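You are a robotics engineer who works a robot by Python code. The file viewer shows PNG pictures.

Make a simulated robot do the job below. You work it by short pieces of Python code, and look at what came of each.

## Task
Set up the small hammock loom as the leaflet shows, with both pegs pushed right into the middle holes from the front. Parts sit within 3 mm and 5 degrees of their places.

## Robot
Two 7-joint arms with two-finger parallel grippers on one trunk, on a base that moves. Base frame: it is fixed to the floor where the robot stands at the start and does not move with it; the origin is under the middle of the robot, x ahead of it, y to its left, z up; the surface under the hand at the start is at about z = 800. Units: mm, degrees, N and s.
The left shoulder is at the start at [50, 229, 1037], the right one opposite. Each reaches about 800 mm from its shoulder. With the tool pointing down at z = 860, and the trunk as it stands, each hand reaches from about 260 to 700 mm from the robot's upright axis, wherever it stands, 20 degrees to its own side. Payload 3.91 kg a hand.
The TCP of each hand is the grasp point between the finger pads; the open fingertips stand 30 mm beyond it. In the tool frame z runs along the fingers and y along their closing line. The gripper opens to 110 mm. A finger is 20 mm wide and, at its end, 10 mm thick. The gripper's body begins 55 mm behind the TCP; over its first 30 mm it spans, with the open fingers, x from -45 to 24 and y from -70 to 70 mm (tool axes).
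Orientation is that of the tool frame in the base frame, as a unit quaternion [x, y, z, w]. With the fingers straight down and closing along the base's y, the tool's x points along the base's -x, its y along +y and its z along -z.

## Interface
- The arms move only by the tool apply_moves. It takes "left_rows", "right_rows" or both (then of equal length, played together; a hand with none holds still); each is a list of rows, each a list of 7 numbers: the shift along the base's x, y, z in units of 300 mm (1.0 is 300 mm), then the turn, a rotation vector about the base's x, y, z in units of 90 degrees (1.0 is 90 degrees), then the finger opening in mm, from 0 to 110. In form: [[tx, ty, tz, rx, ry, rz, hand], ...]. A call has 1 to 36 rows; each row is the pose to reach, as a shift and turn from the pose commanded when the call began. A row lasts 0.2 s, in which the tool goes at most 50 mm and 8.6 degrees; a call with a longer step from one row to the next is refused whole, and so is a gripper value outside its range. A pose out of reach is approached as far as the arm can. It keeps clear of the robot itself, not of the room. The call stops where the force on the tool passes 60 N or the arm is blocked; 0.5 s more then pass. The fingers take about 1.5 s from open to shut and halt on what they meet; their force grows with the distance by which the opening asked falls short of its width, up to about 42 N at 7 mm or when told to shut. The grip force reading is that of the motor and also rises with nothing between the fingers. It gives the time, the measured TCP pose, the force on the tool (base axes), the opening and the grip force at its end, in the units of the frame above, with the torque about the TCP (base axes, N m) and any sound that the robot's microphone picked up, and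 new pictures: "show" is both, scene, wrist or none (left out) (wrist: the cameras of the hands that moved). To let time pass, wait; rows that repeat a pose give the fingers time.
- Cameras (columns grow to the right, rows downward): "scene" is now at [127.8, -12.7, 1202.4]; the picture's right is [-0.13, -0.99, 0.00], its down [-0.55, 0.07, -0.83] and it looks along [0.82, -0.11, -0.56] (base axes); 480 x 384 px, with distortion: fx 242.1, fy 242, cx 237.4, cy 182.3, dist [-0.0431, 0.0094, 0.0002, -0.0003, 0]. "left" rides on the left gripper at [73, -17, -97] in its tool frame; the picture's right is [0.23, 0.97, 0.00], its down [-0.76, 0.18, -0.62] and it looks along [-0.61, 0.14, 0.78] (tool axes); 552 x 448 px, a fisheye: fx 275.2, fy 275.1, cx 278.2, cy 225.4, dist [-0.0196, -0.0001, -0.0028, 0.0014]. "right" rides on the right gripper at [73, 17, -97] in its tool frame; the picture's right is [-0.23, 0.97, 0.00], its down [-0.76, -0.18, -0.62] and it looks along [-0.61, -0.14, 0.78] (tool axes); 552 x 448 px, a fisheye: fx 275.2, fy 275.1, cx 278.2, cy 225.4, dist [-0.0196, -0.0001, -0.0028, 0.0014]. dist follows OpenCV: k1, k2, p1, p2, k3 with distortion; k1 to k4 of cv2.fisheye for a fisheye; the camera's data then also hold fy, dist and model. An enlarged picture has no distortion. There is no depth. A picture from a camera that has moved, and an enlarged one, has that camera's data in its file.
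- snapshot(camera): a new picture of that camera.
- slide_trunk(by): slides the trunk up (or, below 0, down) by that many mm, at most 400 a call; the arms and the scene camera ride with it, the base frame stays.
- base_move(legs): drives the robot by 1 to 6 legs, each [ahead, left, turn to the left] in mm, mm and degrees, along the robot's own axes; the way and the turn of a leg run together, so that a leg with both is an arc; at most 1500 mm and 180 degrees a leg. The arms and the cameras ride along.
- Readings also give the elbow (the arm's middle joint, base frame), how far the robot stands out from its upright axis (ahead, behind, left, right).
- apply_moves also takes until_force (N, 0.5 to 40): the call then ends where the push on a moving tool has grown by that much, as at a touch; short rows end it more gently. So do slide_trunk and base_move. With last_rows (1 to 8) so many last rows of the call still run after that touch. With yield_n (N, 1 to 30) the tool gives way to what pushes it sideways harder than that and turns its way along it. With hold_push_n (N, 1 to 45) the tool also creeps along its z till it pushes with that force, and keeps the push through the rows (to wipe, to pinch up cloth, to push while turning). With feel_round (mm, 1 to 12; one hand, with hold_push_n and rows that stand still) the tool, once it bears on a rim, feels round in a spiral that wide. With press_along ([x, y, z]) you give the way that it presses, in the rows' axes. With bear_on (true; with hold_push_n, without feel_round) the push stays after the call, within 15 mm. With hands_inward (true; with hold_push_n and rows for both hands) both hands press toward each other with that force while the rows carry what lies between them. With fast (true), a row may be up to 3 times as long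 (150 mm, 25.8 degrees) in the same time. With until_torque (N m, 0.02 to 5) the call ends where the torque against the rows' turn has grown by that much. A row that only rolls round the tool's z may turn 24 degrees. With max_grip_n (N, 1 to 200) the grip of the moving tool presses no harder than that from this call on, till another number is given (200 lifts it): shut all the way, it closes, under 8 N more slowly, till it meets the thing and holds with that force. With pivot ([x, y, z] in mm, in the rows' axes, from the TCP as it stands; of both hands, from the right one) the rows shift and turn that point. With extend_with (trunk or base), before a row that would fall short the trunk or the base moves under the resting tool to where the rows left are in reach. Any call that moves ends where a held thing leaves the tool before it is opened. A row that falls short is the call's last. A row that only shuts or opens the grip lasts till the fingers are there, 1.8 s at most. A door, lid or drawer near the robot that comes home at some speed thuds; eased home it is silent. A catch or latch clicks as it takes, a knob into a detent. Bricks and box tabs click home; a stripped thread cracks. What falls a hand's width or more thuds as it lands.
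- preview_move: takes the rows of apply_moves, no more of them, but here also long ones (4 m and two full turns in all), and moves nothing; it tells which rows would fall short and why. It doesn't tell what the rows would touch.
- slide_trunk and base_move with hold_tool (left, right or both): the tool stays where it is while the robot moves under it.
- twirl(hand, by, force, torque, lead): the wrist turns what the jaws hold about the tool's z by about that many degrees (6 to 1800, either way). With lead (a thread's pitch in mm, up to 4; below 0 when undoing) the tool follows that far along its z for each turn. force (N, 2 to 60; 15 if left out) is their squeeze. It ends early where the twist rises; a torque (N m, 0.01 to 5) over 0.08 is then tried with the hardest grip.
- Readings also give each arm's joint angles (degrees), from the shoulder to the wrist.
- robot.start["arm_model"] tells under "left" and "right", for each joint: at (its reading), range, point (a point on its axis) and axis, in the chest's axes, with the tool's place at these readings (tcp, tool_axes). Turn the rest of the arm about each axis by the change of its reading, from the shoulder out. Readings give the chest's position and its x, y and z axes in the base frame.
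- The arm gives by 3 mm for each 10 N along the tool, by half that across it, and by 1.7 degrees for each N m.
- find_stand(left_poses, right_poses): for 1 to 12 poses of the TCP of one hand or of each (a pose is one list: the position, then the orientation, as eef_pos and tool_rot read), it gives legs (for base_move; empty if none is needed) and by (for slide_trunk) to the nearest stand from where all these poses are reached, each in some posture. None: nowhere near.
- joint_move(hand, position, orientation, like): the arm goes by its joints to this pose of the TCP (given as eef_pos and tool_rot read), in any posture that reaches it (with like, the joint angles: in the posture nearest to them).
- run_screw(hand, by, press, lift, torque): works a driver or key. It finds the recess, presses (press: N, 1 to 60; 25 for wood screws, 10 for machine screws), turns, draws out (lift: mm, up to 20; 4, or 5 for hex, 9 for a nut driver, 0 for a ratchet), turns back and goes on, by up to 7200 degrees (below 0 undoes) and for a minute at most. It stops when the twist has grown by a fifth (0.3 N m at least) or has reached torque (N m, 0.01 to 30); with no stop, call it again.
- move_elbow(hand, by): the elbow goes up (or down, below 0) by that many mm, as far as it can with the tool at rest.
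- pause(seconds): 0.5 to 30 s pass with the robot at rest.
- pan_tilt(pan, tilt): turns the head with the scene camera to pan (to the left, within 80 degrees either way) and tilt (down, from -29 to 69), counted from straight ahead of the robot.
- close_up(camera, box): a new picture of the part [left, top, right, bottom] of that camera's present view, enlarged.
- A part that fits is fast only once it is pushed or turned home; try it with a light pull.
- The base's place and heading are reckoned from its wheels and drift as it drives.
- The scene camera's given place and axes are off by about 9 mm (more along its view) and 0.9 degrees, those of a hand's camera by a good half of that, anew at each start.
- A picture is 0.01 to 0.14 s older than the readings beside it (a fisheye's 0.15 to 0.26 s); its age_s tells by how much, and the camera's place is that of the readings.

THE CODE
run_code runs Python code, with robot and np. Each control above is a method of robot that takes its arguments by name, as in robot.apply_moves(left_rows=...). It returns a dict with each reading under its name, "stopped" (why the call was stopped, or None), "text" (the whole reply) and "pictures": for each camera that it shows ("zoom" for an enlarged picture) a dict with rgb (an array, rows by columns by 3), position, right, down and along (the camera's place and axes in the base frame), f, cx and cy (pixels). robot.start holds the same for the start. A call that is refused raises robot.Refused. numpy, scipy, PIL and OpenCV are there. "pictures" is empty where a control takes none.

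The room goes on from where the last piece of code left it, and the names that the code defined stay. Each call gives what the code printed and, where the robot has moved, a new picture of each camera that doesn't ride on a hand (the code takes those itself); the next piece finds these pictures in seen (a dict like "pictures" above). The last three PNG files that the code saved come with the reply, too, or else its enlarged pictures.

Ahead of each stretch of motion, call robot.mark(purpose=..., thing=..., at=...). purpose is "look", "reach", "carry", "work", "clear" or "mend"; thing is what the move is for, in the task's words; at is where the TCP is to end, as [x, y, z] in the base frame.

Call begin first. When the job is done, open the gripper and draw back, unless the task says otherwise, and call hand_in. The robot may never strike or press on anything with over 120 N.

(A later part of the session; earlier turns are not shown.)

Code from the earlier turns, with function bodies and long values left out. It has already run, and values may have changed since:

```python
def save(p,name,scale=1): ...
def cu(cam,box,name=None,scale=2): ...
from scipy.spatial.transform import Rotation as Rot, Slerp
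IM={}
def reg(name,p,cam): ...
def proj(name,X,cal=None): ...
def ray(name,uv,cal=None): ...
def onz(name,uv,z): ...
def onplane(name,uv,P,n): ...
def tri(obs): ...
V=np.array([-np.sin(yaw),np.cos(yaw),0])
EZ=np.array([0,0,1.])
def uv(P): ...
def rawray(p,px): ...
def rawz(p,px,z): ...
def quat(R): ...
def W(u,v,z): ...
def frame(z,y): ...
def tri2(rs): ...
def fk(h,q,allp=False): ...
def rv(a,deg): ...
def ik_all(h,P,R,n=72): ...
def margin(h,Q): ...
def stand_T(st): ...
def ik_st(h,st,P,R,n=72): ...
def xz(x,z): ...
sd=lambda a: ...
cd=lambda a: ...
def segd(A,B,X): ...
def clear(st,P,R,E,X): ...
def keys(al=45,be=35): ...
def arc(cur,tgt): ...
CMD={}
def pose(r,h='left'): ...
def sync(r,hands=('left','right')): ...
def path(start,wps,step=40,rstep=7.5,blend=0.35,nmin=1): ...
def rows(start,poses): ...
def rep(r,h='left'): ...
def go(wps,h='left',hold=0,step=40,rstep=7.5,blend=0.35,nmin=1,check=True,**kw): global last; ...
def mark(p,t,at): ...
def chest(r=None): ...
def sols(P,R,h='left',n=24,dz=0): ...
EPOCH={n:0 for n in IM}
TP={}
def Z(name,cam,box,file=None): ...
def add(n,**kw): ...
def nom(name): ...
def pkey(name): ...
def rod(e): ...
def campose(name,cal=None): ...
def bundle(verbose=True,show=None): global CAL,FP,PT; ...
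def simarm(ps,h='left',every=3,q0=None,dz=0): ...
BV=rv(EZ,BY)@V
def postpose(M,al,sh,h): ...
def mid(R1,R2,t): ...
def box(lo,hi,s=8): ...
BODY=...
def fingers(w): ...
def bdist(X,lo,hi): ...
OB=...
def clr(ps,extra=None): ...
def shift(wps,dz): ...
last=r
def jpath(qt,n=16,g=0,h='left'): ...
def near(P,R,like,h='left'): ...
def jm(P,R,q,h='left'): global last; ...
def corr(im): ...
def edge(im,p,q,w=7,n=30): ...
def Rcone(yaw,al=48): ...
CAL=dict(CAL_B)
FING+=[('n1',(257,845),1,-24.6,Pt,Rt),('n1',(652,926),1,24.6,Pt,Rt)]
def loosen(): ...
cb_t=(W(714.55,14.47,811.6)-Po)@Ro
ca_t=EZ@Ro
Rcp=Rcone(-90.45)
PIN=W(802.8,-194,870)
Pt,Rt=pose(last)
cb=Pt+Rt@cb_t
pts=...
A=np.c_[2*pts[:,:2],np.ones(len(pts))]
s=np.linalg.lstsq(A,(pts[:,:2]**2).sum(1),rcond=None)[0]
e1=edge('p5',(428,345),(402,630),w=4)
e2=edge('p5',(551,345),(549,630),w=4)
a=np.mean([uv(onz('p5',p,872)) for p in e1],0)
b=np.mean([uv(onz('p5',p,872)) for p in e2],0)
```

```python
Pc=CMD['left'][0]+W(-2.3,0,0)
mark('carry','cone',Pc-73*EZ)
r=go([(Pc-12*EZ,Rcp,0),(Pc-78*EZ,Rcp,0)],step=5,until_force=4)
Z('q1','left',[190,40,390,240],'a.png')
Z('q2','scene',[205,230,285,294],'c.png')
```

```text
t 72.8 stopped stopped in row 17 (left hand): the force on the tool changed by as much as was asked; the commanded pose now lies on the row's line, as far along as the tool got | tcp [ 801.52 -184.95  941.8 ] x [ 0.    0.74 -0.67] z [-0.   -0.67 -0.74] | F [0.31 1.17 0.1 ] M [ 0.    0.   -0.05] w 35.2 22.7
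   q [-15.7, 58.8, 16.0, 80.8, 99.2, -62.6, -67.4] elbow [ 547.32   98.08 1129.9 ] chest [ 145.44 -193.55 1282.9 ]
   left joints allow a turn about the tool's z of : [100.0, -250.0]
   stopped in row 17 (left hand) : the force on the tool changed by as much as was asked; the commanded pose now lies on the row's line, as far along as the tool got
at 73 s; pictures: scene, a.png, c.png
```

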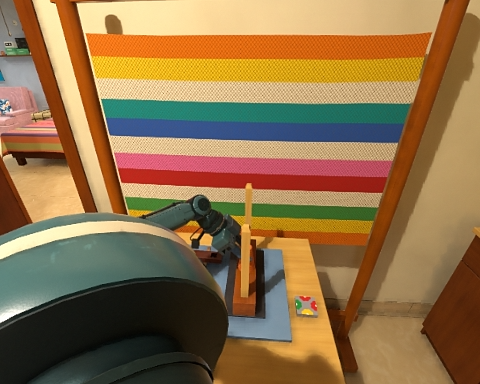

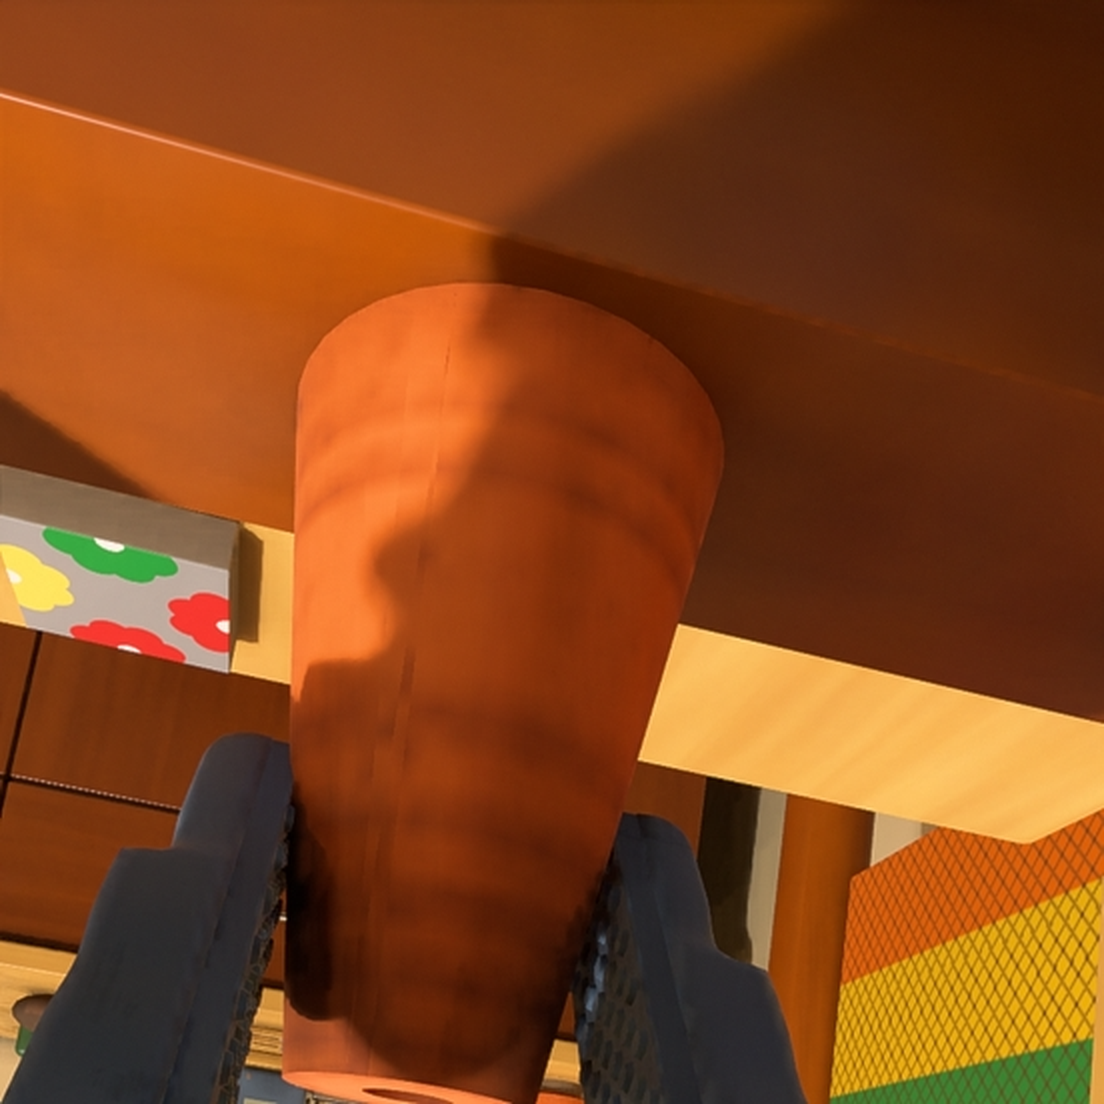

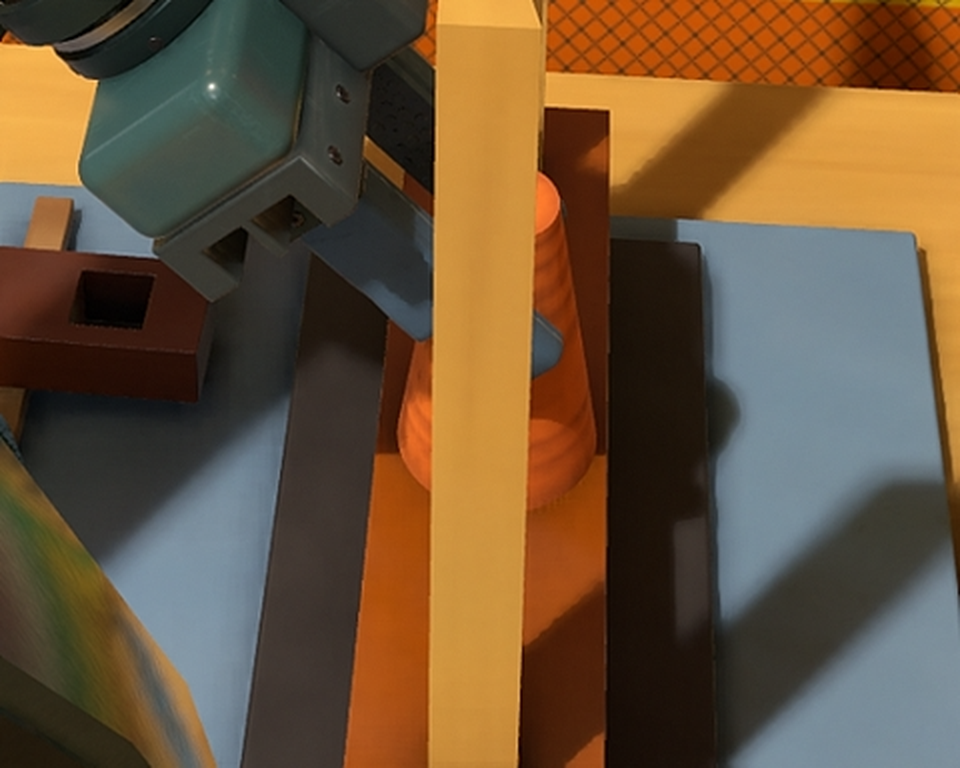

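```python
OB['cone']=((780,-218,868),(824,-172,953))
def leafd(ps):
    n=W(-258,0,150); n/=np.linalg.norm(n); t=W(150,0,258); t/=np.linalg.norm(t); o=W(497,220,812); out=[]
    for P,R,g in ps:
        X=P+BODY@R.T-o; Y=np.c_[X@t,X@V,X@n]; out.append(np.linalg.norm(np.maximum(0,np.maximum([0,0,-6]-Y,Y-[300,410,2])),axis=1).min())
    print('leaflet',round(min(out)),int(np.argmin(out)))
P,Rs=CMD['left'][:2]
Rd=xz(rv(EZ,-15)@V,-EZ); PEGL=W(689.9,129.3,874.3); Pgp=PEGL+9*EZ
Ri=xz(-EZ,-BV); HN=W(701.5,-185,1032.5); Pi=HN+BV*(31.3+9)
w=[(P-55*Rs[:,2],Rs,50),(W(725,40,975),mid(Rs,Rd,.8),40),(Pgp+42*EZ,Rd,36)]
ps=path([P,Rs,50],w,32,7); clr(ps); leafd(ps); q=simarm(ps)
w4=[(Pgp,Rd,36),(Pgp+55*EZ,Rd,18),(Pi+50*BV,Ri,18),(Pi,Ri,18)]
ps2=path(list(ps[-1]),w4,32,7,blend=0); clr(ps2); leafd(ps2); simarm(ps2,q0=q,every=2)
print(robot.preview_move(left_rows=rows(CMD['left'],(ps+ps2)[1::2]))['text'])
```

```text
{'postF': [(25, 0), (51, 0)], 'pin': [(88, 0), (19, 0)], 'base': [(116, 0), (55, 0)], 'pegs': [(107, 12), (23, 12)], 'bar': [(123, 0), (117, 0)], 'postN': [(21, 0), (48, 0)], 'cone': [(53, 0), (2, 1)]}
leaflet 22 12
0 [-19  60  19  82 100 -63 -67] E [ 546.  106. 1134.] W [ 802.  -47. 1094.] T [ 802. -175.  953.] leaf 164 pn 175 jump 3
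3 [-35  58  40  89  95 -75 -68] E [ 517.  140. 1149.] W [ 786.    5. 1139.] T [ 782. -100.  981.] leaf 153 pn 215 jump 6
6 [-48  53  53  96  83 -84 -72] E [ 478.  168. 1159.] W [ 752.   44. 1158.] T [748. -15. 977.] leaf 149 pn 246 jump 4
9 [-59  47  60 100  74 -86 -80] E [ 435.  189. 1169.] W [ 717.   86. 1149.] T [715.  66. 960.] leaf 136 pn 280 jump 3
12 [-62  41  58  97  68 -81 -88] E [ 402.  197. 1170.] W [ 690.  129. 1115.] T [690. 129. 925.] leaf 99 pn 321 jump 2
{'postF': [(153, 18), (171, 18)], 'pin': [(133, 18), (128, 18)], 'base': [(120, 18), (152, 14)], 'pegs': [(60, 16), (3, 1)], 'bar': [(141, 1), (140, 1)], 'postN': [(92, 18), (7, 18)], 'cone': [(98, 18), (90, 18)]}
leaflet 20 3
0 [-60  41  56  96  66 -80 -89] E [ 403.  193. 1162.] W [ 690.  129. 1100.] T [690. 129. 910.] leaf 93 pn 321 jump 2
2 [-61  40  58  97  66 -81 -89] E [ 401.  194. 1163.] W [ 690.  129. 1109.] T [690. 129. 919.] leaf 97 pn 321 jump 5
4 [-60  40  63  98  75 -86 -90] E [ 401.  193. 1161.] W [ 695.  135. 1136.] T [691. 106. 948.] leaf 106 pn 327 jump 6
6 [-54  39  64  95  85 -90 -91] E [ 403.  183. 1139.] W [ 701.  143. 1138.] T [693.  72. 962.] leaf 100 pn 336 jump 5
8 [-48  37  65  93  94 -93 -91] E [ 406.  169. 1117.] W [ 705.  150. 1130.] T [695.  38. 977.] leaf 90 pn 342 jump 5
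10 [-41  35  64  90 102 -94 -90] E [ 408.  152. 1094.] W [ 708.  151. 1112.] T [697.   5. 991.] leaf 82 pn 342 jump 4
12 [-34  32  63  88 110 -95 -88] E [ 408.  129. 1068.] W [ 708.  142. 1087.] T [ 699.  -29. 1005.] leaf 85 pn 333 jump 4
14 [-27  27  61  88 115 -95 -86] E [ 407.   99. 1041.] W [ 706.  123. 1058.] T [ 700.  -63. 1019.] leaf 106 pn 313 jump 4
16 [-22  23  59  88 121 -92 -85] E [ 404.   72. 1022.] W [ 704.   92. 1032.] T [ 702.  -98. 1032.] leaf 137 pn 282 jump 3
18 [-19  21  54  93 117 -87 -82] E [ 404.   53. 1011.] W [ 703.   45. 1032.] T [ 702. -145. 1032.] leaf 177 pn 236 jump 2
every row is in reach
at 73 s; pictures: scene
```

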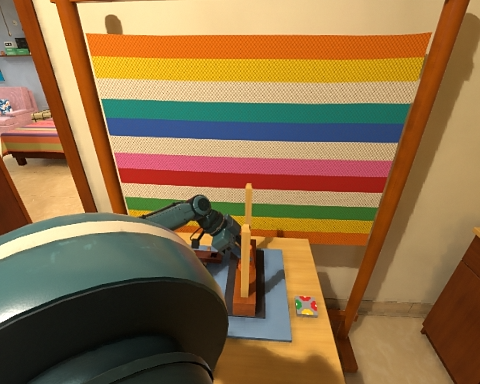

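```python
Rd=xz(rv(EZ,-30)@V,-EZ)
w=[(P-55*Rs[:,2],Rs,50),(W(730,40,975),mid(Rs,Rd,.8),40),(Pgp+36*EZ,Rd,34)]
ps=path([P,Rs,50],w,32,7); clr(ps); leafd(ps)
mark('clear','cone',w[0][0])
r=go([(P,Rs,50)])
mark('reach','first peg',Pgp)
r=go(w,step=32,rstep=7,hold=1)
L=robot.snapshot(camera='left')['pictures']['left']; save(L,'l.png',2)
Z('r1','left',[190,90,370,270],'a.png')
```

```text
{'postF': [(25, 0), (51, 0)], 'pin': [(89, 0), (19, 0)], 'base': [(116, 0), (55, 0)], 'pegs': [(101, 12), (16, 12)], 'bar': [(123, 0), (117, 0)], 'postN': [(21, 0), (48, 0)], 'cone': [(53, 0), (2, 1)]}
leaflet 33 12
t 73.4 stopped None | tcp [ 801.53 -185.05  941.9 ] x [ 0.    0.74 -0.67] z [-0.   -0.67 -0.74] | F [-0.25  0.26  0.2 ] M [-0.   -0.03  0.01] w 50.6 0.0
   q [-15.7, 58.8, 16.1, 80.8, 99.2, -62.5, -67.4] elbow [ 547.32   98.08 1129.9 ] chest [ 145.65 -193.62 1282.9 ]
   left_mean force : [-0.22, 0.22, 0.2]
   right_mean force : [0.18, 0.11, -0.39]
   left joints allow a turn about the tool's z of : [100.0, -250.0]
t 76.6 stopped None | tcp [689.95 130.97 919.9 ] x [0.5  0.87 0.  ] z [ 0.  0. -1.] | F [ 0.41 -0.03  0.7 ] M [ 0.01 -0.01 -0.01] w 33.6 0.0
   q [-50.3, 35.6, 60.3, 96.4, 58.4, -90.0, -108.6] elbow [ 395.41  175.77 1121.4 ] chest [ 146.06 -193.04 1282.1 ]
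   left joints allow a turn about the tool's z of : [70.0, -310.0]
at 77 s; pictures: scene, l.png, a.png
```

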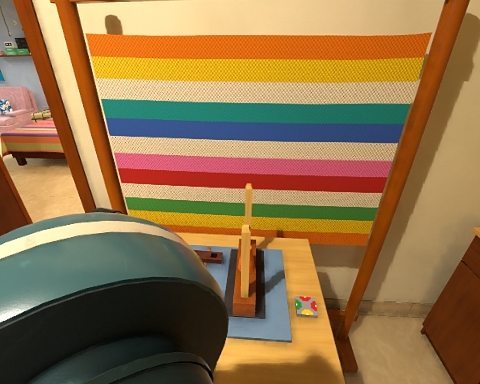

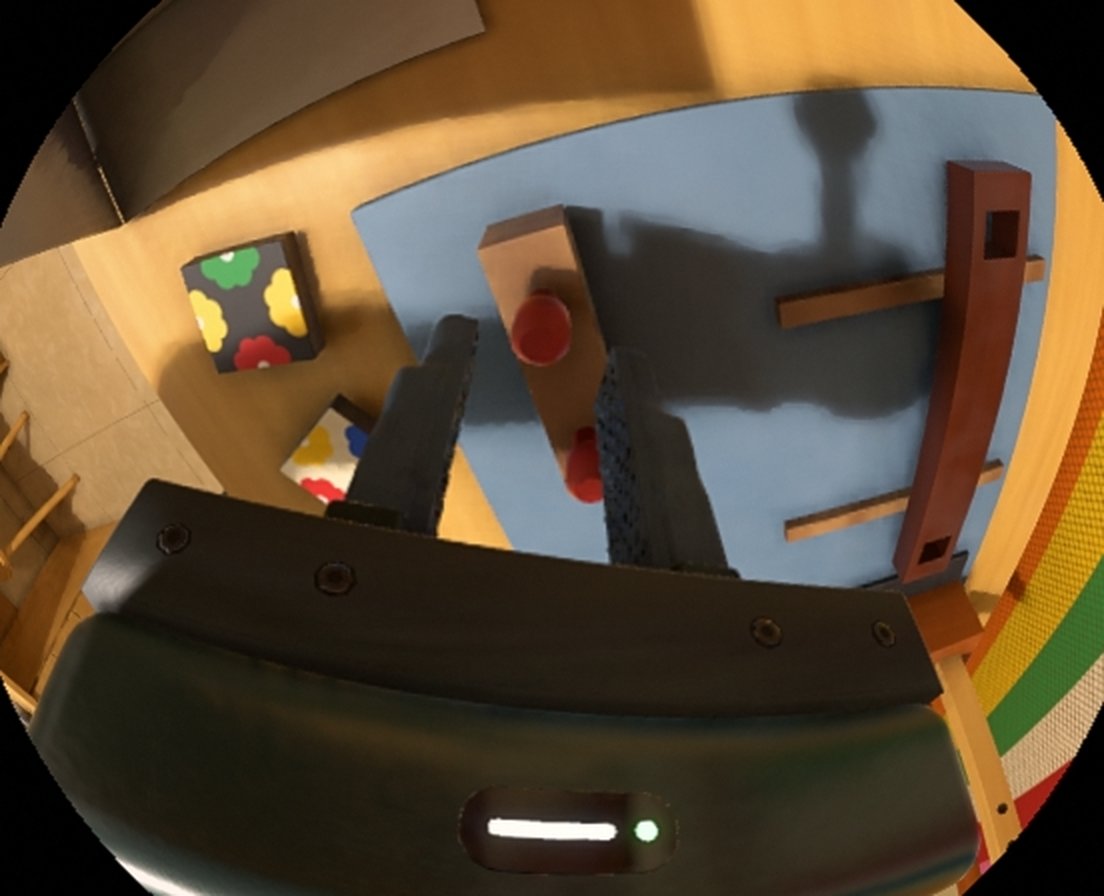

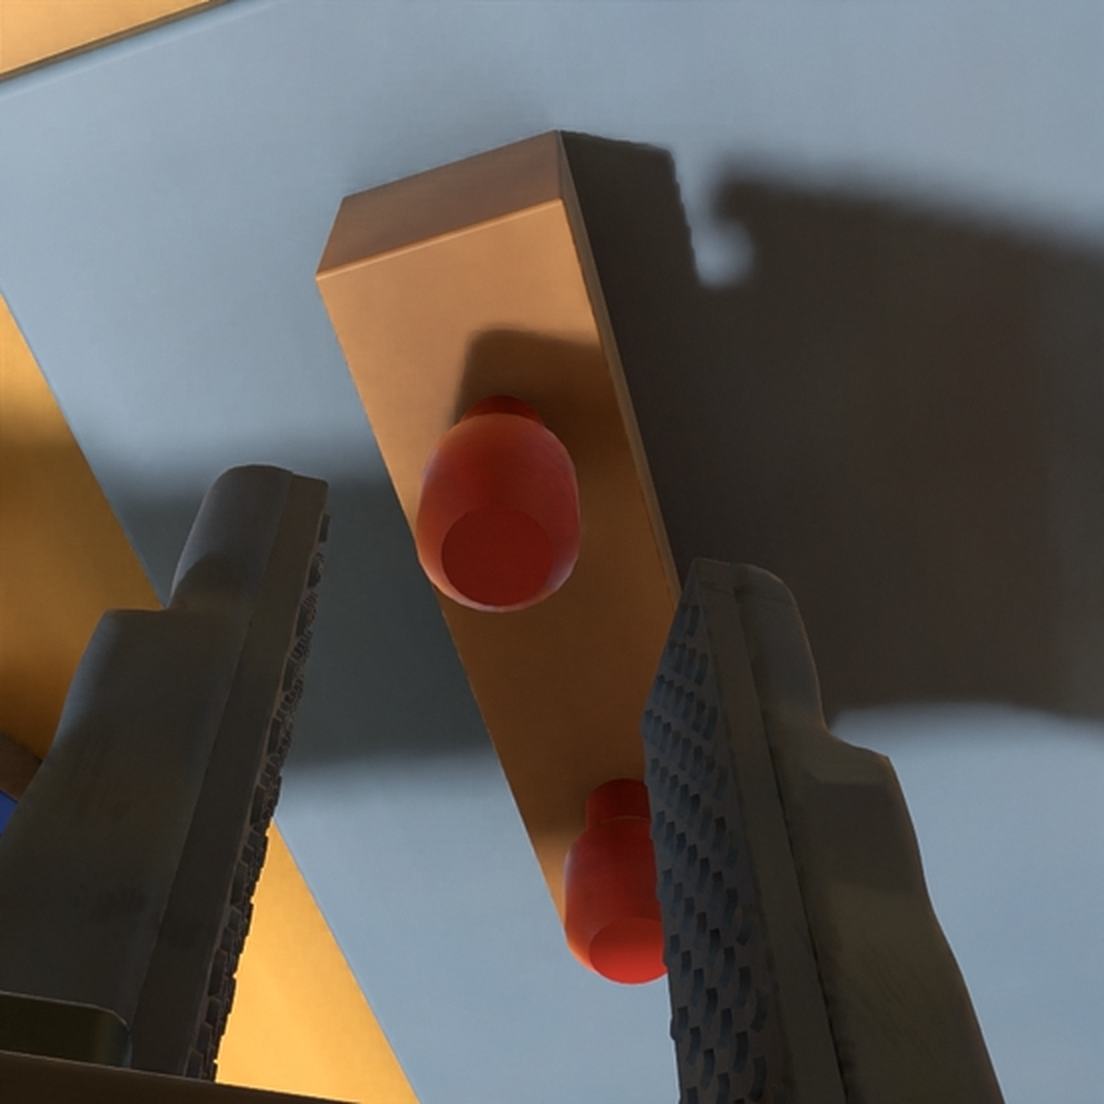

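```python
add('pegL',r1=(496,557)); add('ph_tnl',r1=(315,279)); add('ph_tfl',r1=(564,198)); add('ph_bnl',r1=(343,198)); add('pegR',r1=(630,950))
loosen(); 
import io,contextlib
with contextlib.redirect_stdout(io.StringIO()): bundle(False)
print(CAL['left'],CAL[pkey('r1')],uv(PT['pegL']),uv(PT['pegR']))
Pk,Rk=corr('r1'); pt=(PT['pegL']-Pk)@Rk; Pt,Rt=pose(last); print('peg top in tool',pt,uv(Rt[:,2])*57.3)
d=Rt@(pt-np.array([0,0,8])); print(uv(d)); assert np.hypot(d[0],d[1])<5
Pgp=CMD['left'][0]+d
mark('reach','first peg',Pgp)
r=go([(Pgp+20*EZ,Rd,30),(Pgp,Rd,28)],step=12)
Z('s0','left',[225,105,335,215],'b.png')
r=go([(Pgp,Rd,0)],max_grip_n=200)
Z('s3','left',[225,105,335,215],'a.png'); Pq,Rq=pose(last)
```

```text
[ 4.2   2.24  1.01 -0.09  0.03  0.32] [-0.12  1.32  0.88  0.02  0.13  0.18] [690.   128.94 875.12] [689.09  69.   875.12]
peg top in tool [-2.63  2.   45.72] [  0.09   0.07 -57.3 ]
[  0.48  -3.24 -37.72]
t 78.1 stopped None | tcp [690.51 127.01 881.8 ] x [0.5  0.87 0.  ] z [ 0.  0. -1.] | F [ 0.51 -0.02 -0.4 ] M [ 0.03 -0.    0.02] w 27.9 0.0
   q [-47.6, 34.9, 54.7, 92.5, 55.9, -85.1, -109.2] elbow [ 394.43  165.87 1109.2 ] chest [ 145.97 -193.06 1282.1 ]
   left joints allow a turn about the tool's z of : [70.0, -360.0]
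t 78.7 stopped None | tcp [690.16 127.25 881.8 ] x [0.5  0.87 0.  ] z [-0.  0. -1.] | F [-0.41  0.64 -0.8 ] M [0.02 0.02 0.01] w 16.5 42.6
   q [-47.6, 34.9, 54.7, 92.5, 55.9, -85.1, -109.2] elbow [ 392.44  163.82 1107.5 ] chest [ 145.85 -192.97 1282.1 ]
   left_mean force : [-0.47, 0.09, -0.08]
   right_mean force : [-0.25, -0.01, -0.4]
   left joints allow a turn about the tool's z of : [70.0, -360.0]
at 79 s; pictures: scene, b.png, a.png
```

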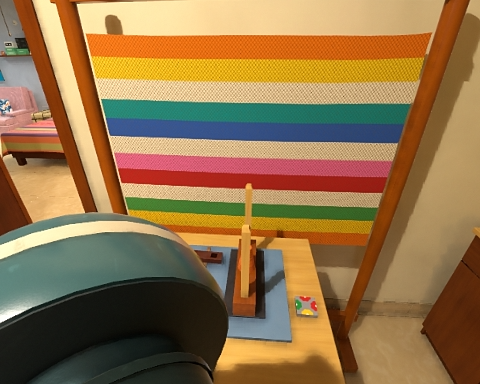

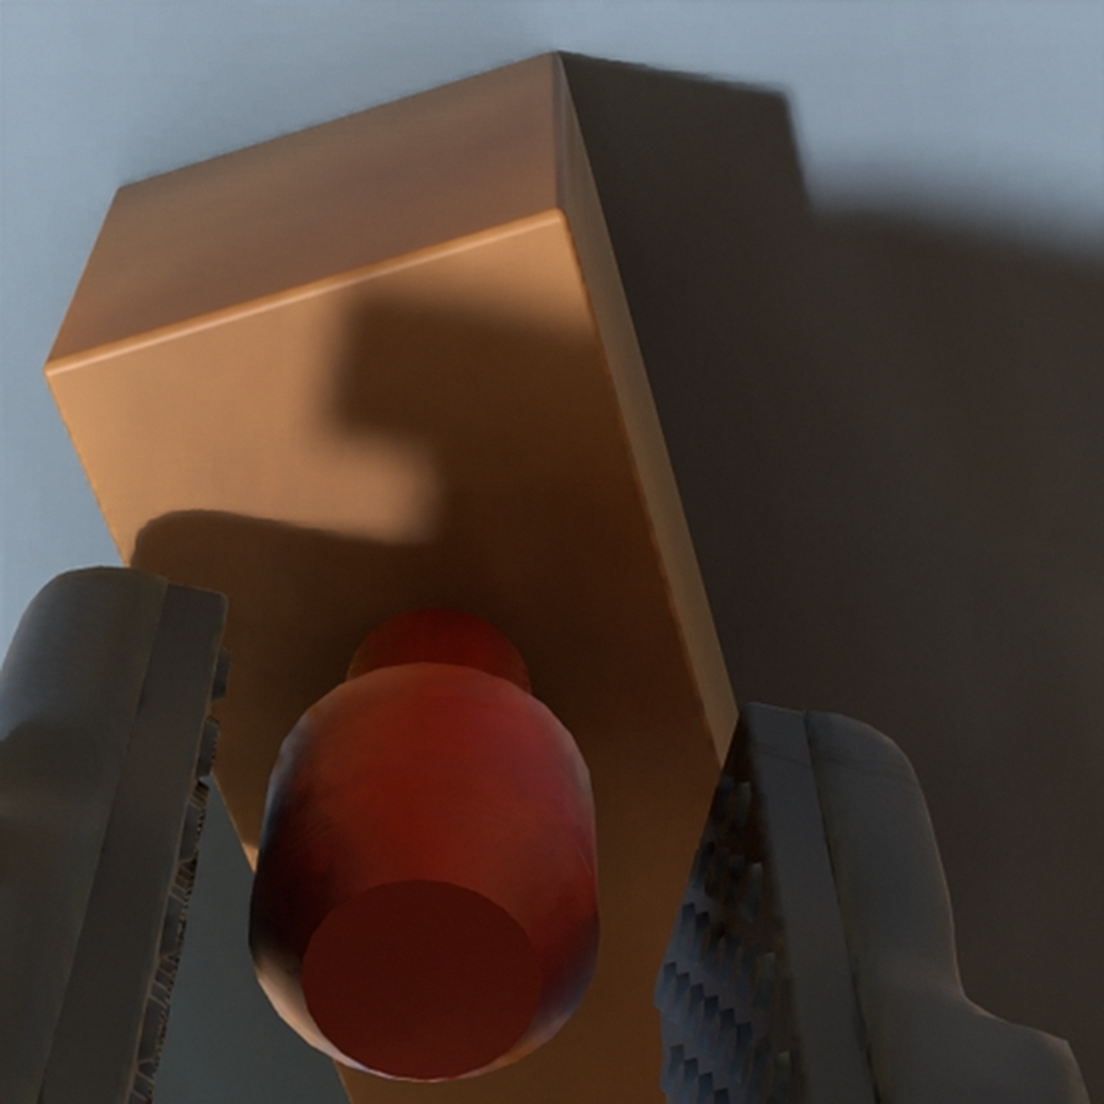

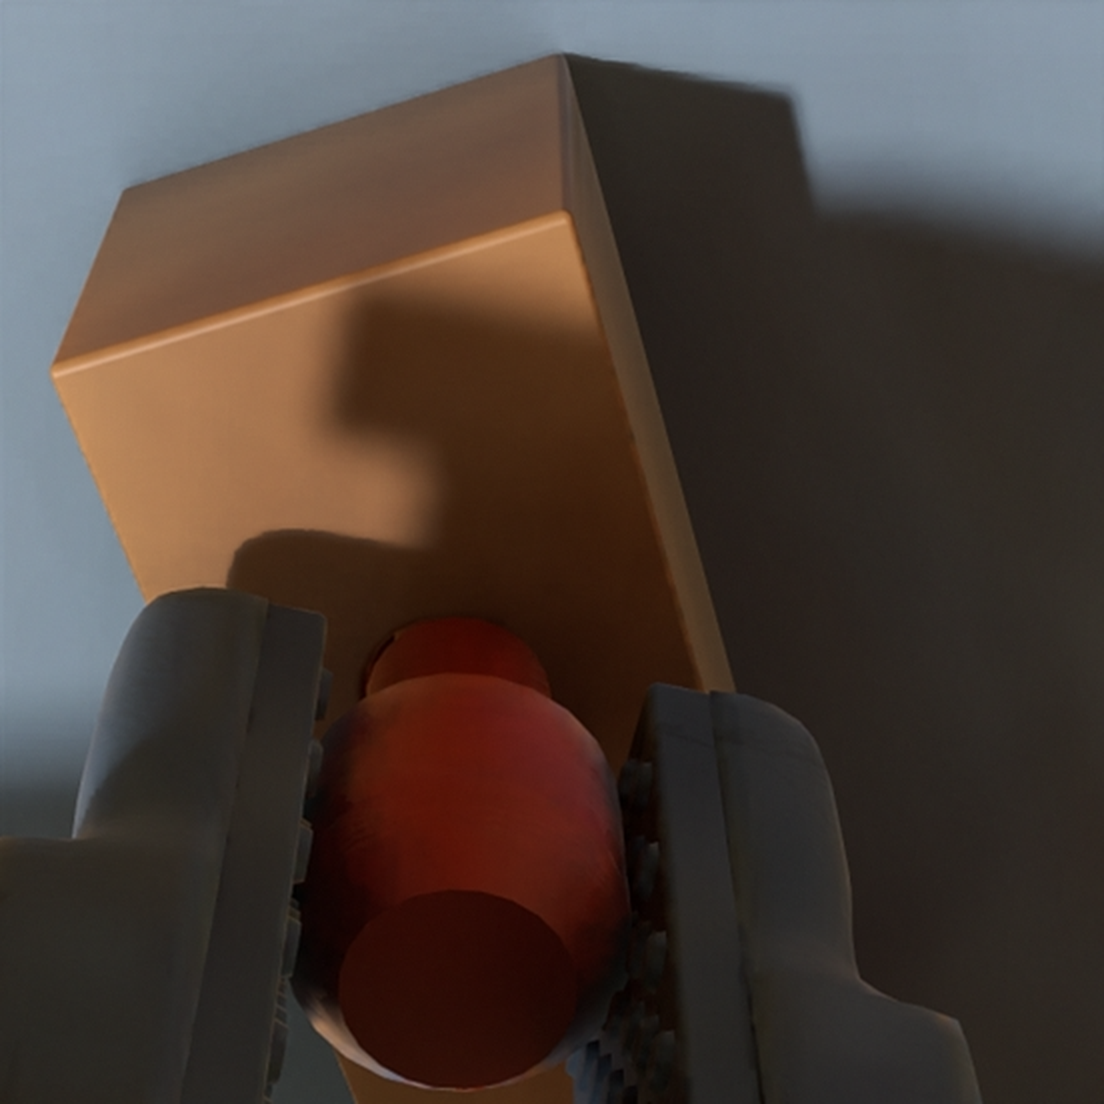

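```python
mark('carry','first peg',Pi)
r=go([(Pgp-1.0*Rd[:,1]+5*EZ,Rd,0),(Pgp-1.0*Rd[:,1]+44*EZ,Rd,0)],step=10)
Z('t1','left',[225,105,335,215],'a.png')
```

```text
t 80.3 stopped None | tcp [690.48 125.99 926.3 ] x [0.5  0.87 0.  ] z [ 0.  0. -1.] | F [ 0.15 -1.5  -0.1 ] M [-0.   -0.03 -0.01] w 16.5 42.3
   q [-50.9, 35.8, 60.8, 97.8, 58.9, -90.8, -107.4] elbow [ 395.86  171.89 1123.8 ] chest [ 145.97 -193.06 1282.1 ]
   left joints allow a turn about the tool's z of : [70.0, -310.0]
at 80 s; pictures: scene, a.png
```

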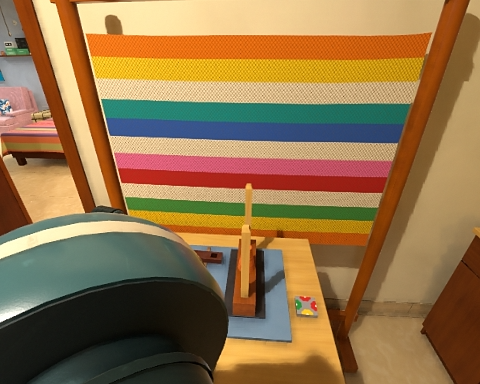

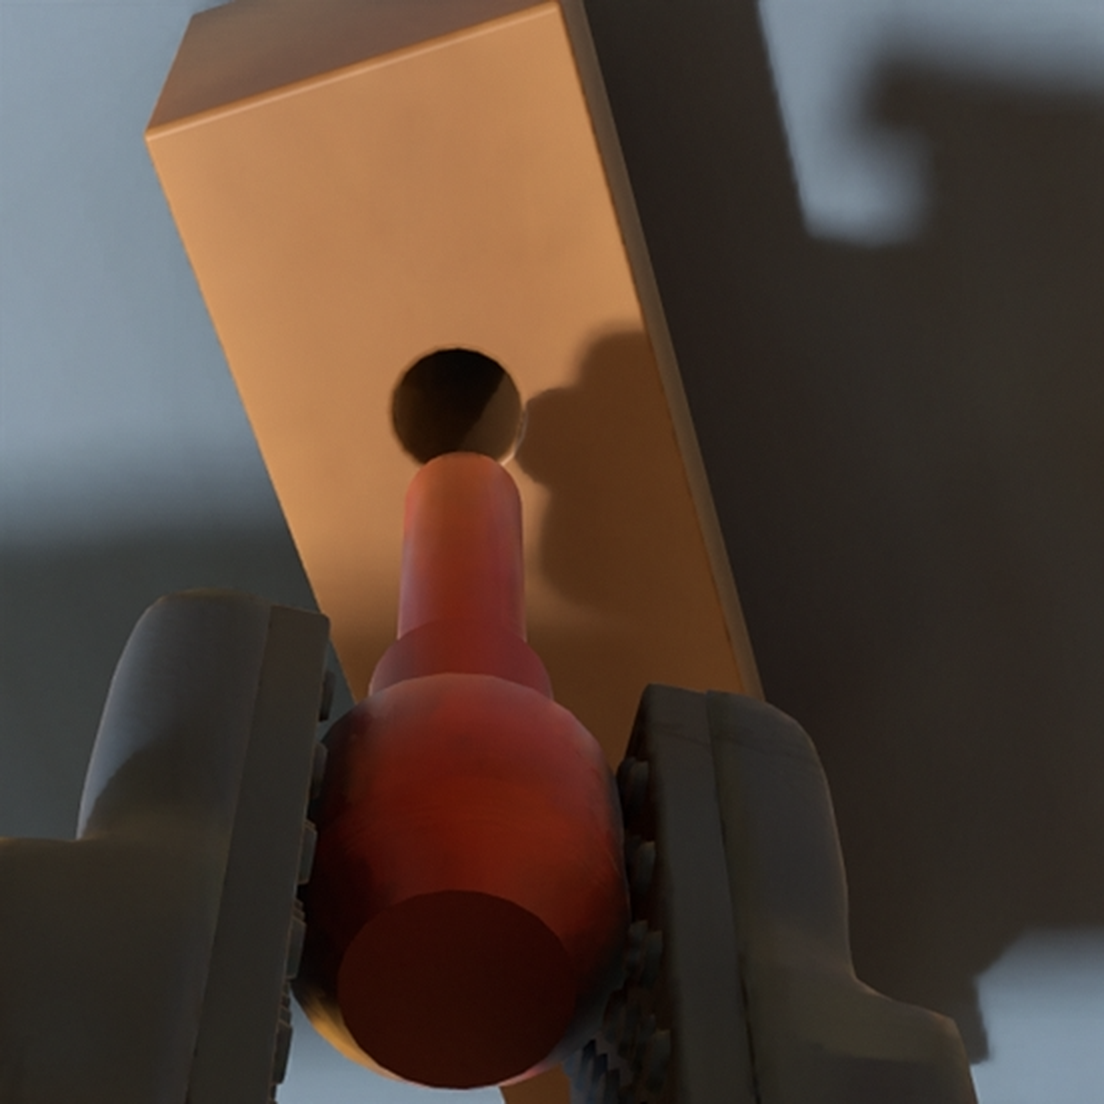

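```python
def intool(im,p,z):
    Pt,Rt=TP[im]; o,d=ray(im,p,{'left':CAL['left']}); o=(o-Pt)@Rt; d=d@Rt; return o+d*(z-o[2])/d[2]
print('before grip',intool('s0',(421,979),7.6),intool('s0',(439,690),38.9))
for p,z in [((457,989),7.6),((461,701),38.9),((463,505),68.5),((406,500),68.5),((521,505),68.5),((463,452),68.5),((397,635),45),((526,640),45),((458,413),83.4),((391,410),83.4),((525,415),83.4)]: print(p,intool('t1',p,z))
```

```text
before grip [ 1.72 -2.05  7.6 ] [ 1.51 -1.93 38.9 ]
(457, 989) [ 2.84 -2.31  7.6 ]
(461, 701) [ 2.46 -2.66 38.9 ]
(463, 505) [ 1.98 -3.02 68.5 ]
(406, 500) [ 1.47 -6.95 68.5 ]
(521, 505) [ 2.86  0.9  68.5 ]
(463, 452) [ 5.71 -3.8  68.5 ]
(397, 635) [ 2.87 -6.9  45.  ]
(526, 640) [ 4.28  0.94 45.  ]
(458, 413) [ 2.53 -3.81 83.4 ]
(391, 410) [ 1.67 -8.68 83.4 ]
(525, 415) [ 3.47  1.05 83.4 ]
at 80 s; pictures: none, as the robot has not moved
```

```python
Os=[];Rs_=[]
for im in TP:
    if IM[im][1]=='left':
        o,R=nom(im); Pt,Rt=TP[im]; Os.append((o-Pt)@Rt); Rs_.append(Rt.T@R)
        if im[-1] in '013': print(im,Os[-1],end='; ')
OM=np.median(Os,0); RM=Rot.from_matrix(Rs_).mean().as_matrix(); print('\n',OM,RM.T)
def toolpose(im):
    o,R=nom(im); Rt=R@RM.T; return o-Rt@OM,Rt
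for im in TP:
    if IM[im][1]=='left': TP[im]=toolpose(im)
def Z(name,cam,box,file=None):
    p=cu(cam,box,file); reg(name,p,cam); EPOCH[name]=1; TP[name]=toolpose(name) if cam=='left' else pose(last); return p
FING=[(im,p,s,y,*(TP[im] if im in TP else (Pt,Rt))) for im,p,s,y,Pt,Rt in FING]
with contextlib.redirect_stdout(io.StringIO()): bundle(False)
print(CAL['left'],FP,uv(PT['pegL']),uv(PT['pegR']),uv(TP['s3'][0]),uv(TP['t1'][0]))
print('before grip',intool('s0',(421,979),7.6),intool('s0',(439,690),38.9))
for p,z in [((457,989),7.6),((461,701),38.9),((463,505),68.5),((458,413),83.4),((329,616),30),((647,684),30)]: print(p,intool('t1',p,z))
```

```text
a1 [ 71.21 -17.32 -97.85]; a3 [ 71.21 -17.32 -97.85]; b1 [ 72.94 -15.77 -96.48]; c1 [ 72.74 -16.68 -98.02]; d1 [ 71.46 -17.69 -97.19]; e1 [ 74.26 -17.07 -96.48]; f1 [ 72.65 -16.52 -96.65]; g1 [ 72.76 -17.25 -96.01]; h1 [ 72.51 -17.55 -96.23]; i1 [ 74.16 -16.29 -97.38]; i3 [ 74.16 -16.29 -97.38]; j1 [ 72.59 -16.19 -96.51]; k1 [ 71.03 -16.13 -97.81]; k3 [ 71.03 -16.13 -97.81]; l1 [ 72.82 -17.39 -95.76]; m1 [ 72.49 -17.9  -97.26]; n1 [ 73.52 -17.38 -95.09]; o1 [ 72.94 -16.68 -97.97]; p1 [ 72.   -17.13 -97.2 ]; p3 [ 72.   -17.13 -97.2 ]; q1 [ 73.83 -16.42 -97.78]; r1 [ 72.95 -14.71 -96.28]; s0 [ 72.53 -17.06 -96.49]; s3 [ 72.28 -17.08 -96.51]; t1 [ 74.15 -19.04 -96.88]; 
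 [ 72.62 -17.07 -97.2 ] [[ 0.23  0.97  0.  ]
 [-0.76  0.18 -0.62]
 [-0.61  0.14  0.78]]
[ 4.43  2.07  1.18 -0.1   0.    0.33] [ 9.52  0.8  29.66] [690.19 129.12 875.  ] [689.25  69.18 874.99] [689.91 126.97 881.12] [689.16 128.23 926.12]
before grip [ 1.85 -1.8   7.6 ] [ 1.75 -1.69 38.9 ]
(457, 989) [1.66 0.09 7.6 ]
(461, 701) [ 1.33 -0.25 38.9 ]
(463, 505) [ 0.9  -0.61 68.5 ]
(458, 413) [ 1.48 -1.39 83.4 ]
(329, 616) [ 9.35 -9.16 30.  ]
(647, 684) [ 9.23  8.9  30.  ]
at 80 s; pictures: none, as the robot has not moved
```

```python
tip_t=np.array([0.88,-0.63,70.2]); ax_t=tip_t-np.array([1.66,0.09,7.6]); ax_t/=np.linalg.norm(ax_t)
def pegR(ax): return Ri@Rot.align_vectors([[0,0,1.]],[ax])[0].as_matrix()
Ri1=pegR(ax_t); HN=W(701.5,-185,1032.5); Ph=HN+12*BV-Ri1@tip_t
PEGX=np.array([tip_t-s*ax_t for s in range(0,62,6)])
w=[(W(715,15,995),mid(Rd,Ri1,.42),0),(Ph+28*BV,Ri1,0),(Ph,Ri1,0)]
ps=path(CMD['left'],w,28,7); clr(ps,PEGX); leafd(ps); simarm(ps)
print([uv(P+R@tip_t).round().tolist() for P,R,g in ps])
```

```text
{'postF': [(182, 15), (188, 15), (192, 15)], 'pin': [(169, 15), (145, 15), (146, 11)], 'base': [(161, 15), (158, 15), (133, 9)], 'pegs': [(60, 14), (28, 0), (0, 0)], 'bar': [(174, 11), (165, 0), (168, 1)], 'postN': [(134, 15), (49, 15), (9, 15)], 'cone': [(137, 15), (106, 15), (109, 11)]}
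leaflet 39 0
0 [ -50   36   61   97   62  -92 -107] E [ 397.  175. 1122.] W [ 694.  127. 1121.] T [692. 117. 931.] leaf 102 pn 319 jump 3
3 [ -44   39   64   93   79  -99 -101] E [ 422.  162. 1111.] W [ 720.  131. 1142.] T [705.  60. 967.] leaf 105 pn 325 jump 5
6 [ -35   38   65   90   92 -103  -95] E [ 436.  140. 1087.] W [ 733.  135. 1138.] T [713.  10. 996.] leaf 102 pn 327 jump 4
9 [ -28   33   66   87  102 -103  -90] E [ 431.  113. 1057.] W [ 726.  140. 1104.] T [ 709.  -25. 1013.] leaf 94 pn 327 jump 4
12 [ -20   26   66   86  112 -102  -84] E [ 417.   74. 1025.] W [ 711.  129. 1059.] T [ 704.  -59. 1027.] leaf 107 pn 313 jump 3
15 [-15  19  64  90 113 -98 -80] E [ 407.   38. 1003.] W [ 701.   87. 1037.] T [ 702. -103. 1034.] leaf 147 pn 275 jump 2
[[691.0, 114.0, 861.0], [693.0, 88.0, 874.0], [696.0, 61.0, 887.0], [699.0, 34.0, 902.0], [702.0, 9.0, 917.0], [704.0, -15.0, 931.0], [705.0, -36.0, 943.0], [704.0, -54.0, 955.0], [703.0, -70.0, 966.0], [702.0, -86.0, 978.0], [702.0, -101.0, 990.0], [701.0, -115.0, 1002.0], [701.0, -128.0, 1015.0], [702.0, -140.0, 1027.0], [702.0, -160.0, 1032.0], [702.0, -173.0, 1032.0]]
at 80 s; pictures: none, as the robot has not moved
```

```python
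w=[(CMD['left'][0]+W(4,-14,36),mid(Rd,Ri1,.04),0),(W(715,10,1005),mid(Rd,Ri1,.42),0),(Ph+28*BV,Ri1,0),(Ph,Ri1,0)]
OB['pegs']=((679,59,810),(700,80,876))
ps=path(CMD['left'],w,28,7); clr(ps,PEGX); leafd(ps)
mark('carry','first peg',Ph-43*BV)
r=go(w,step=28,rstep=7,hold=1)
Z('u1','left',[225,60,365,200],'a.png')
Z('u2','scene',[195,215,275,279],'b.png')
L=robot.snapshot(camera='left')['pictures']['left']; save(L,'l.png',2)
```

```text
{'postF': [(182, 16), (188, 16), (192, 16)], 'pin': [(169, 16), (145, 16), (147, 12)], 'base': [(161, 16), (158, 16), (136, 10)], 'pegs': [(57, 15), (42, 0), (25, 2)], 'bar': [(176, 12), (168, 0), (169, 0)], 'postN': [(134, 16), (49, 16), (9, 16)], 'cone': [(137, 16), (106, 16), (110, 12)]}
leaflet 38 0
t 84.2 stopped None | tcp [ 702.84 -102.4  1033.4 ] x [ 0.    0.01 -1.  ] z [ 0.01 -1.   -0.01] | F [ 0.74 -0.79 -0.5 ] M [-0.01  0.02  0.03] w 16.5 41.4
   q [-21.0, 22.2, 59.4, 90.2, 119.1, -91.9, -83.0] elbow [ 400.32   65.87 1017.9 ] chest [ 145.95 -192.96 1281.6 ]
   left joints allow a turn about the tool's z of : [90.0, -280.0]
at 84 s; pictures: scene, a.png, b.png, l.png
```

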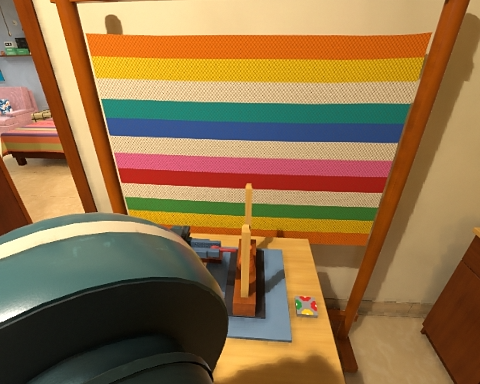

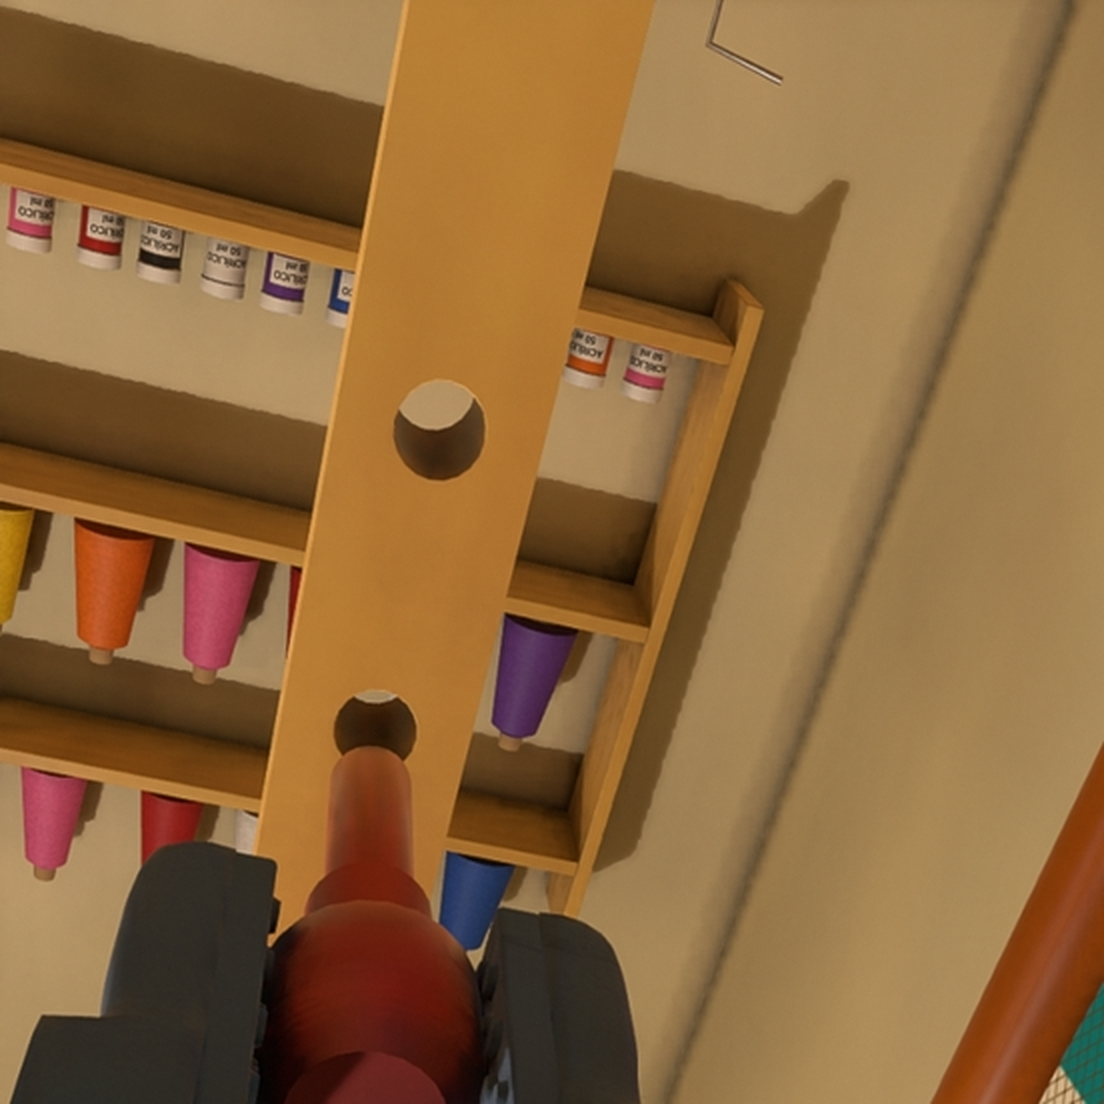

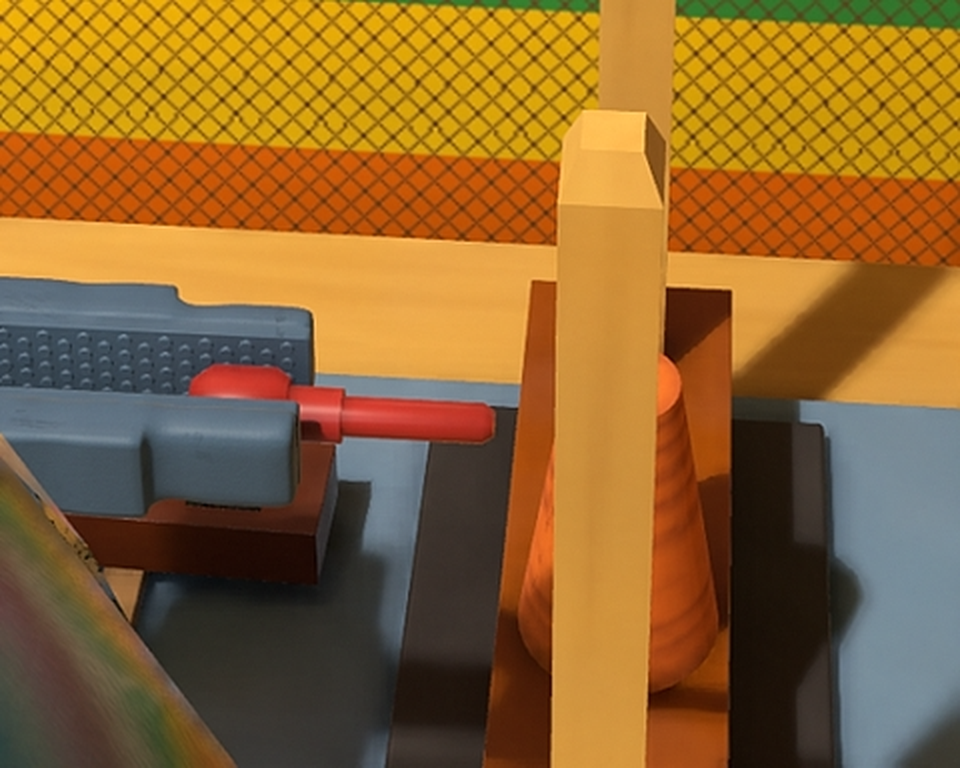

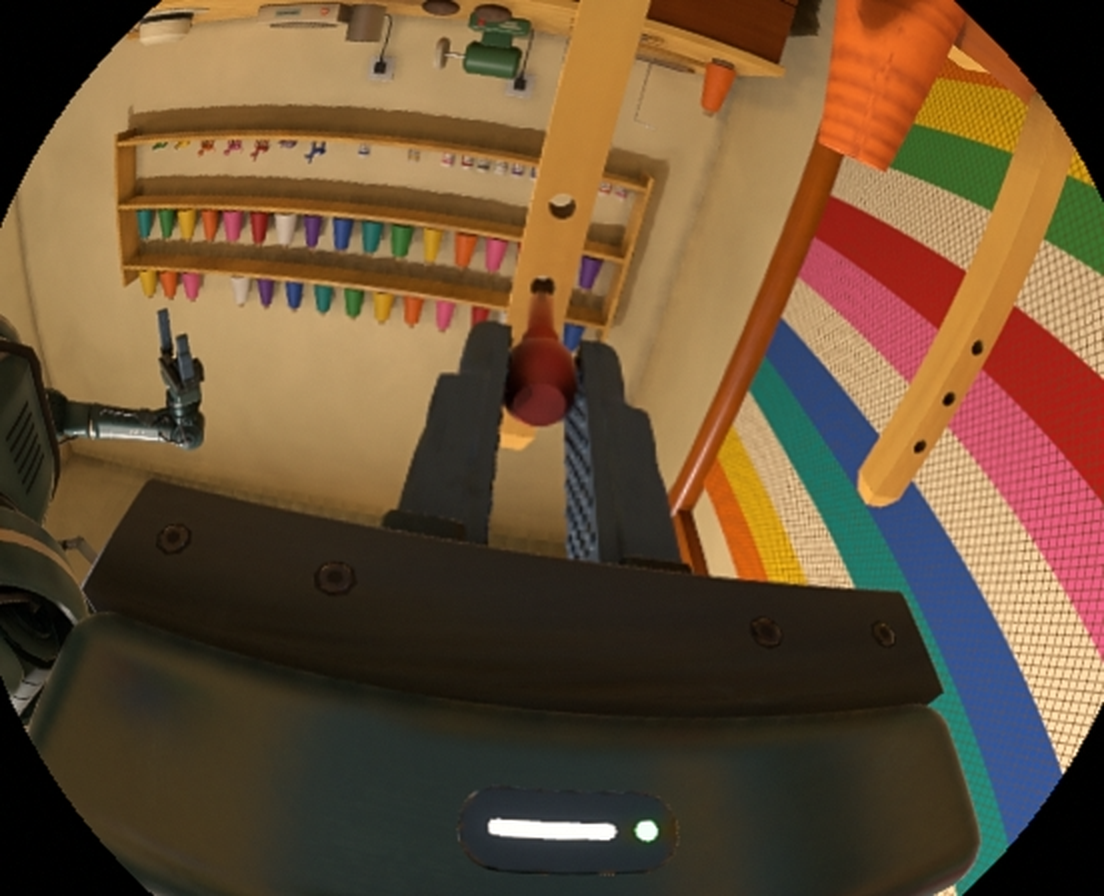

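```python
for z in (80.8,81.8,82.8):
    a,b=intool('u1',(439,429),z),intool('u1',(375,730),z); print(z,a,b,np.linalg.norm(a-b), 'axis there',tip_t+ax_t*(z-tip_t[2]))
print('tip',intool('u1',(371,782),68.0), 'hole dia',np.linalg.norm(intool('u1',(393,426),81.8)-intool('u1',(485,432),81.8)))
```

```text
80.8 [31.44 -0.53 80.8 ] [ 1.5  -0.36 80.8 ] 29.944556887501516 axis there [ 0.75 -0.75 80.8 ]
81.8 [31.22 -0.46 81.8 ] [ 1.11 -0.29 81.8 ] 30.112441342934314 axis there [ 0.74 -0.76 81.8 ]
82.8 [31.  -0.4 82.8] [ 0.72 -0.22 82.8 ] 30.280325798367123 axis there [ 0.72 -0.77 82.8 ]
tip [ 1.23 -0.49 68.  ] hole dia 8.758840949209313
at 84 s; pictures: none, as the robot has not moved
```

```python
Pc=CMD['left'][0]+Ri1@np.array([0.2,0.4,0])
mark('work','first peg',Pc-43.5*BV)
r=go([(Pc-6*BV,Ri1,0),(Pc-46*BV,Ri1,0)],step=3,until_force=3)
Z('v1','left',[225,60,365,200],'a.png')
Z('v2','scene',[195,215,275,279],'b.png')
```

```text
t 88.1 stopped None | tcp [ 701.59 -148.85 1034.4 ] x [ 0.    0.01 -1.  ] z [ 0.01 -1.   -0.01] | F [-0.11 -0.53  0.5 ] M [ 0.02 -0.02  0.08] w 16.5 42.2
   q [-18.7, 20.8, 53.9, 94.5, 116.3, -85.9, -81.3] elbow [ 400.69   54.58 1007.8 ] chest [ 144.98 -192.61 1280.7 ]
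   left joints allow a turn about the tool's z of : [90.0, -280.0]
at 88 s; pictures: scene, a.png, b.png
```

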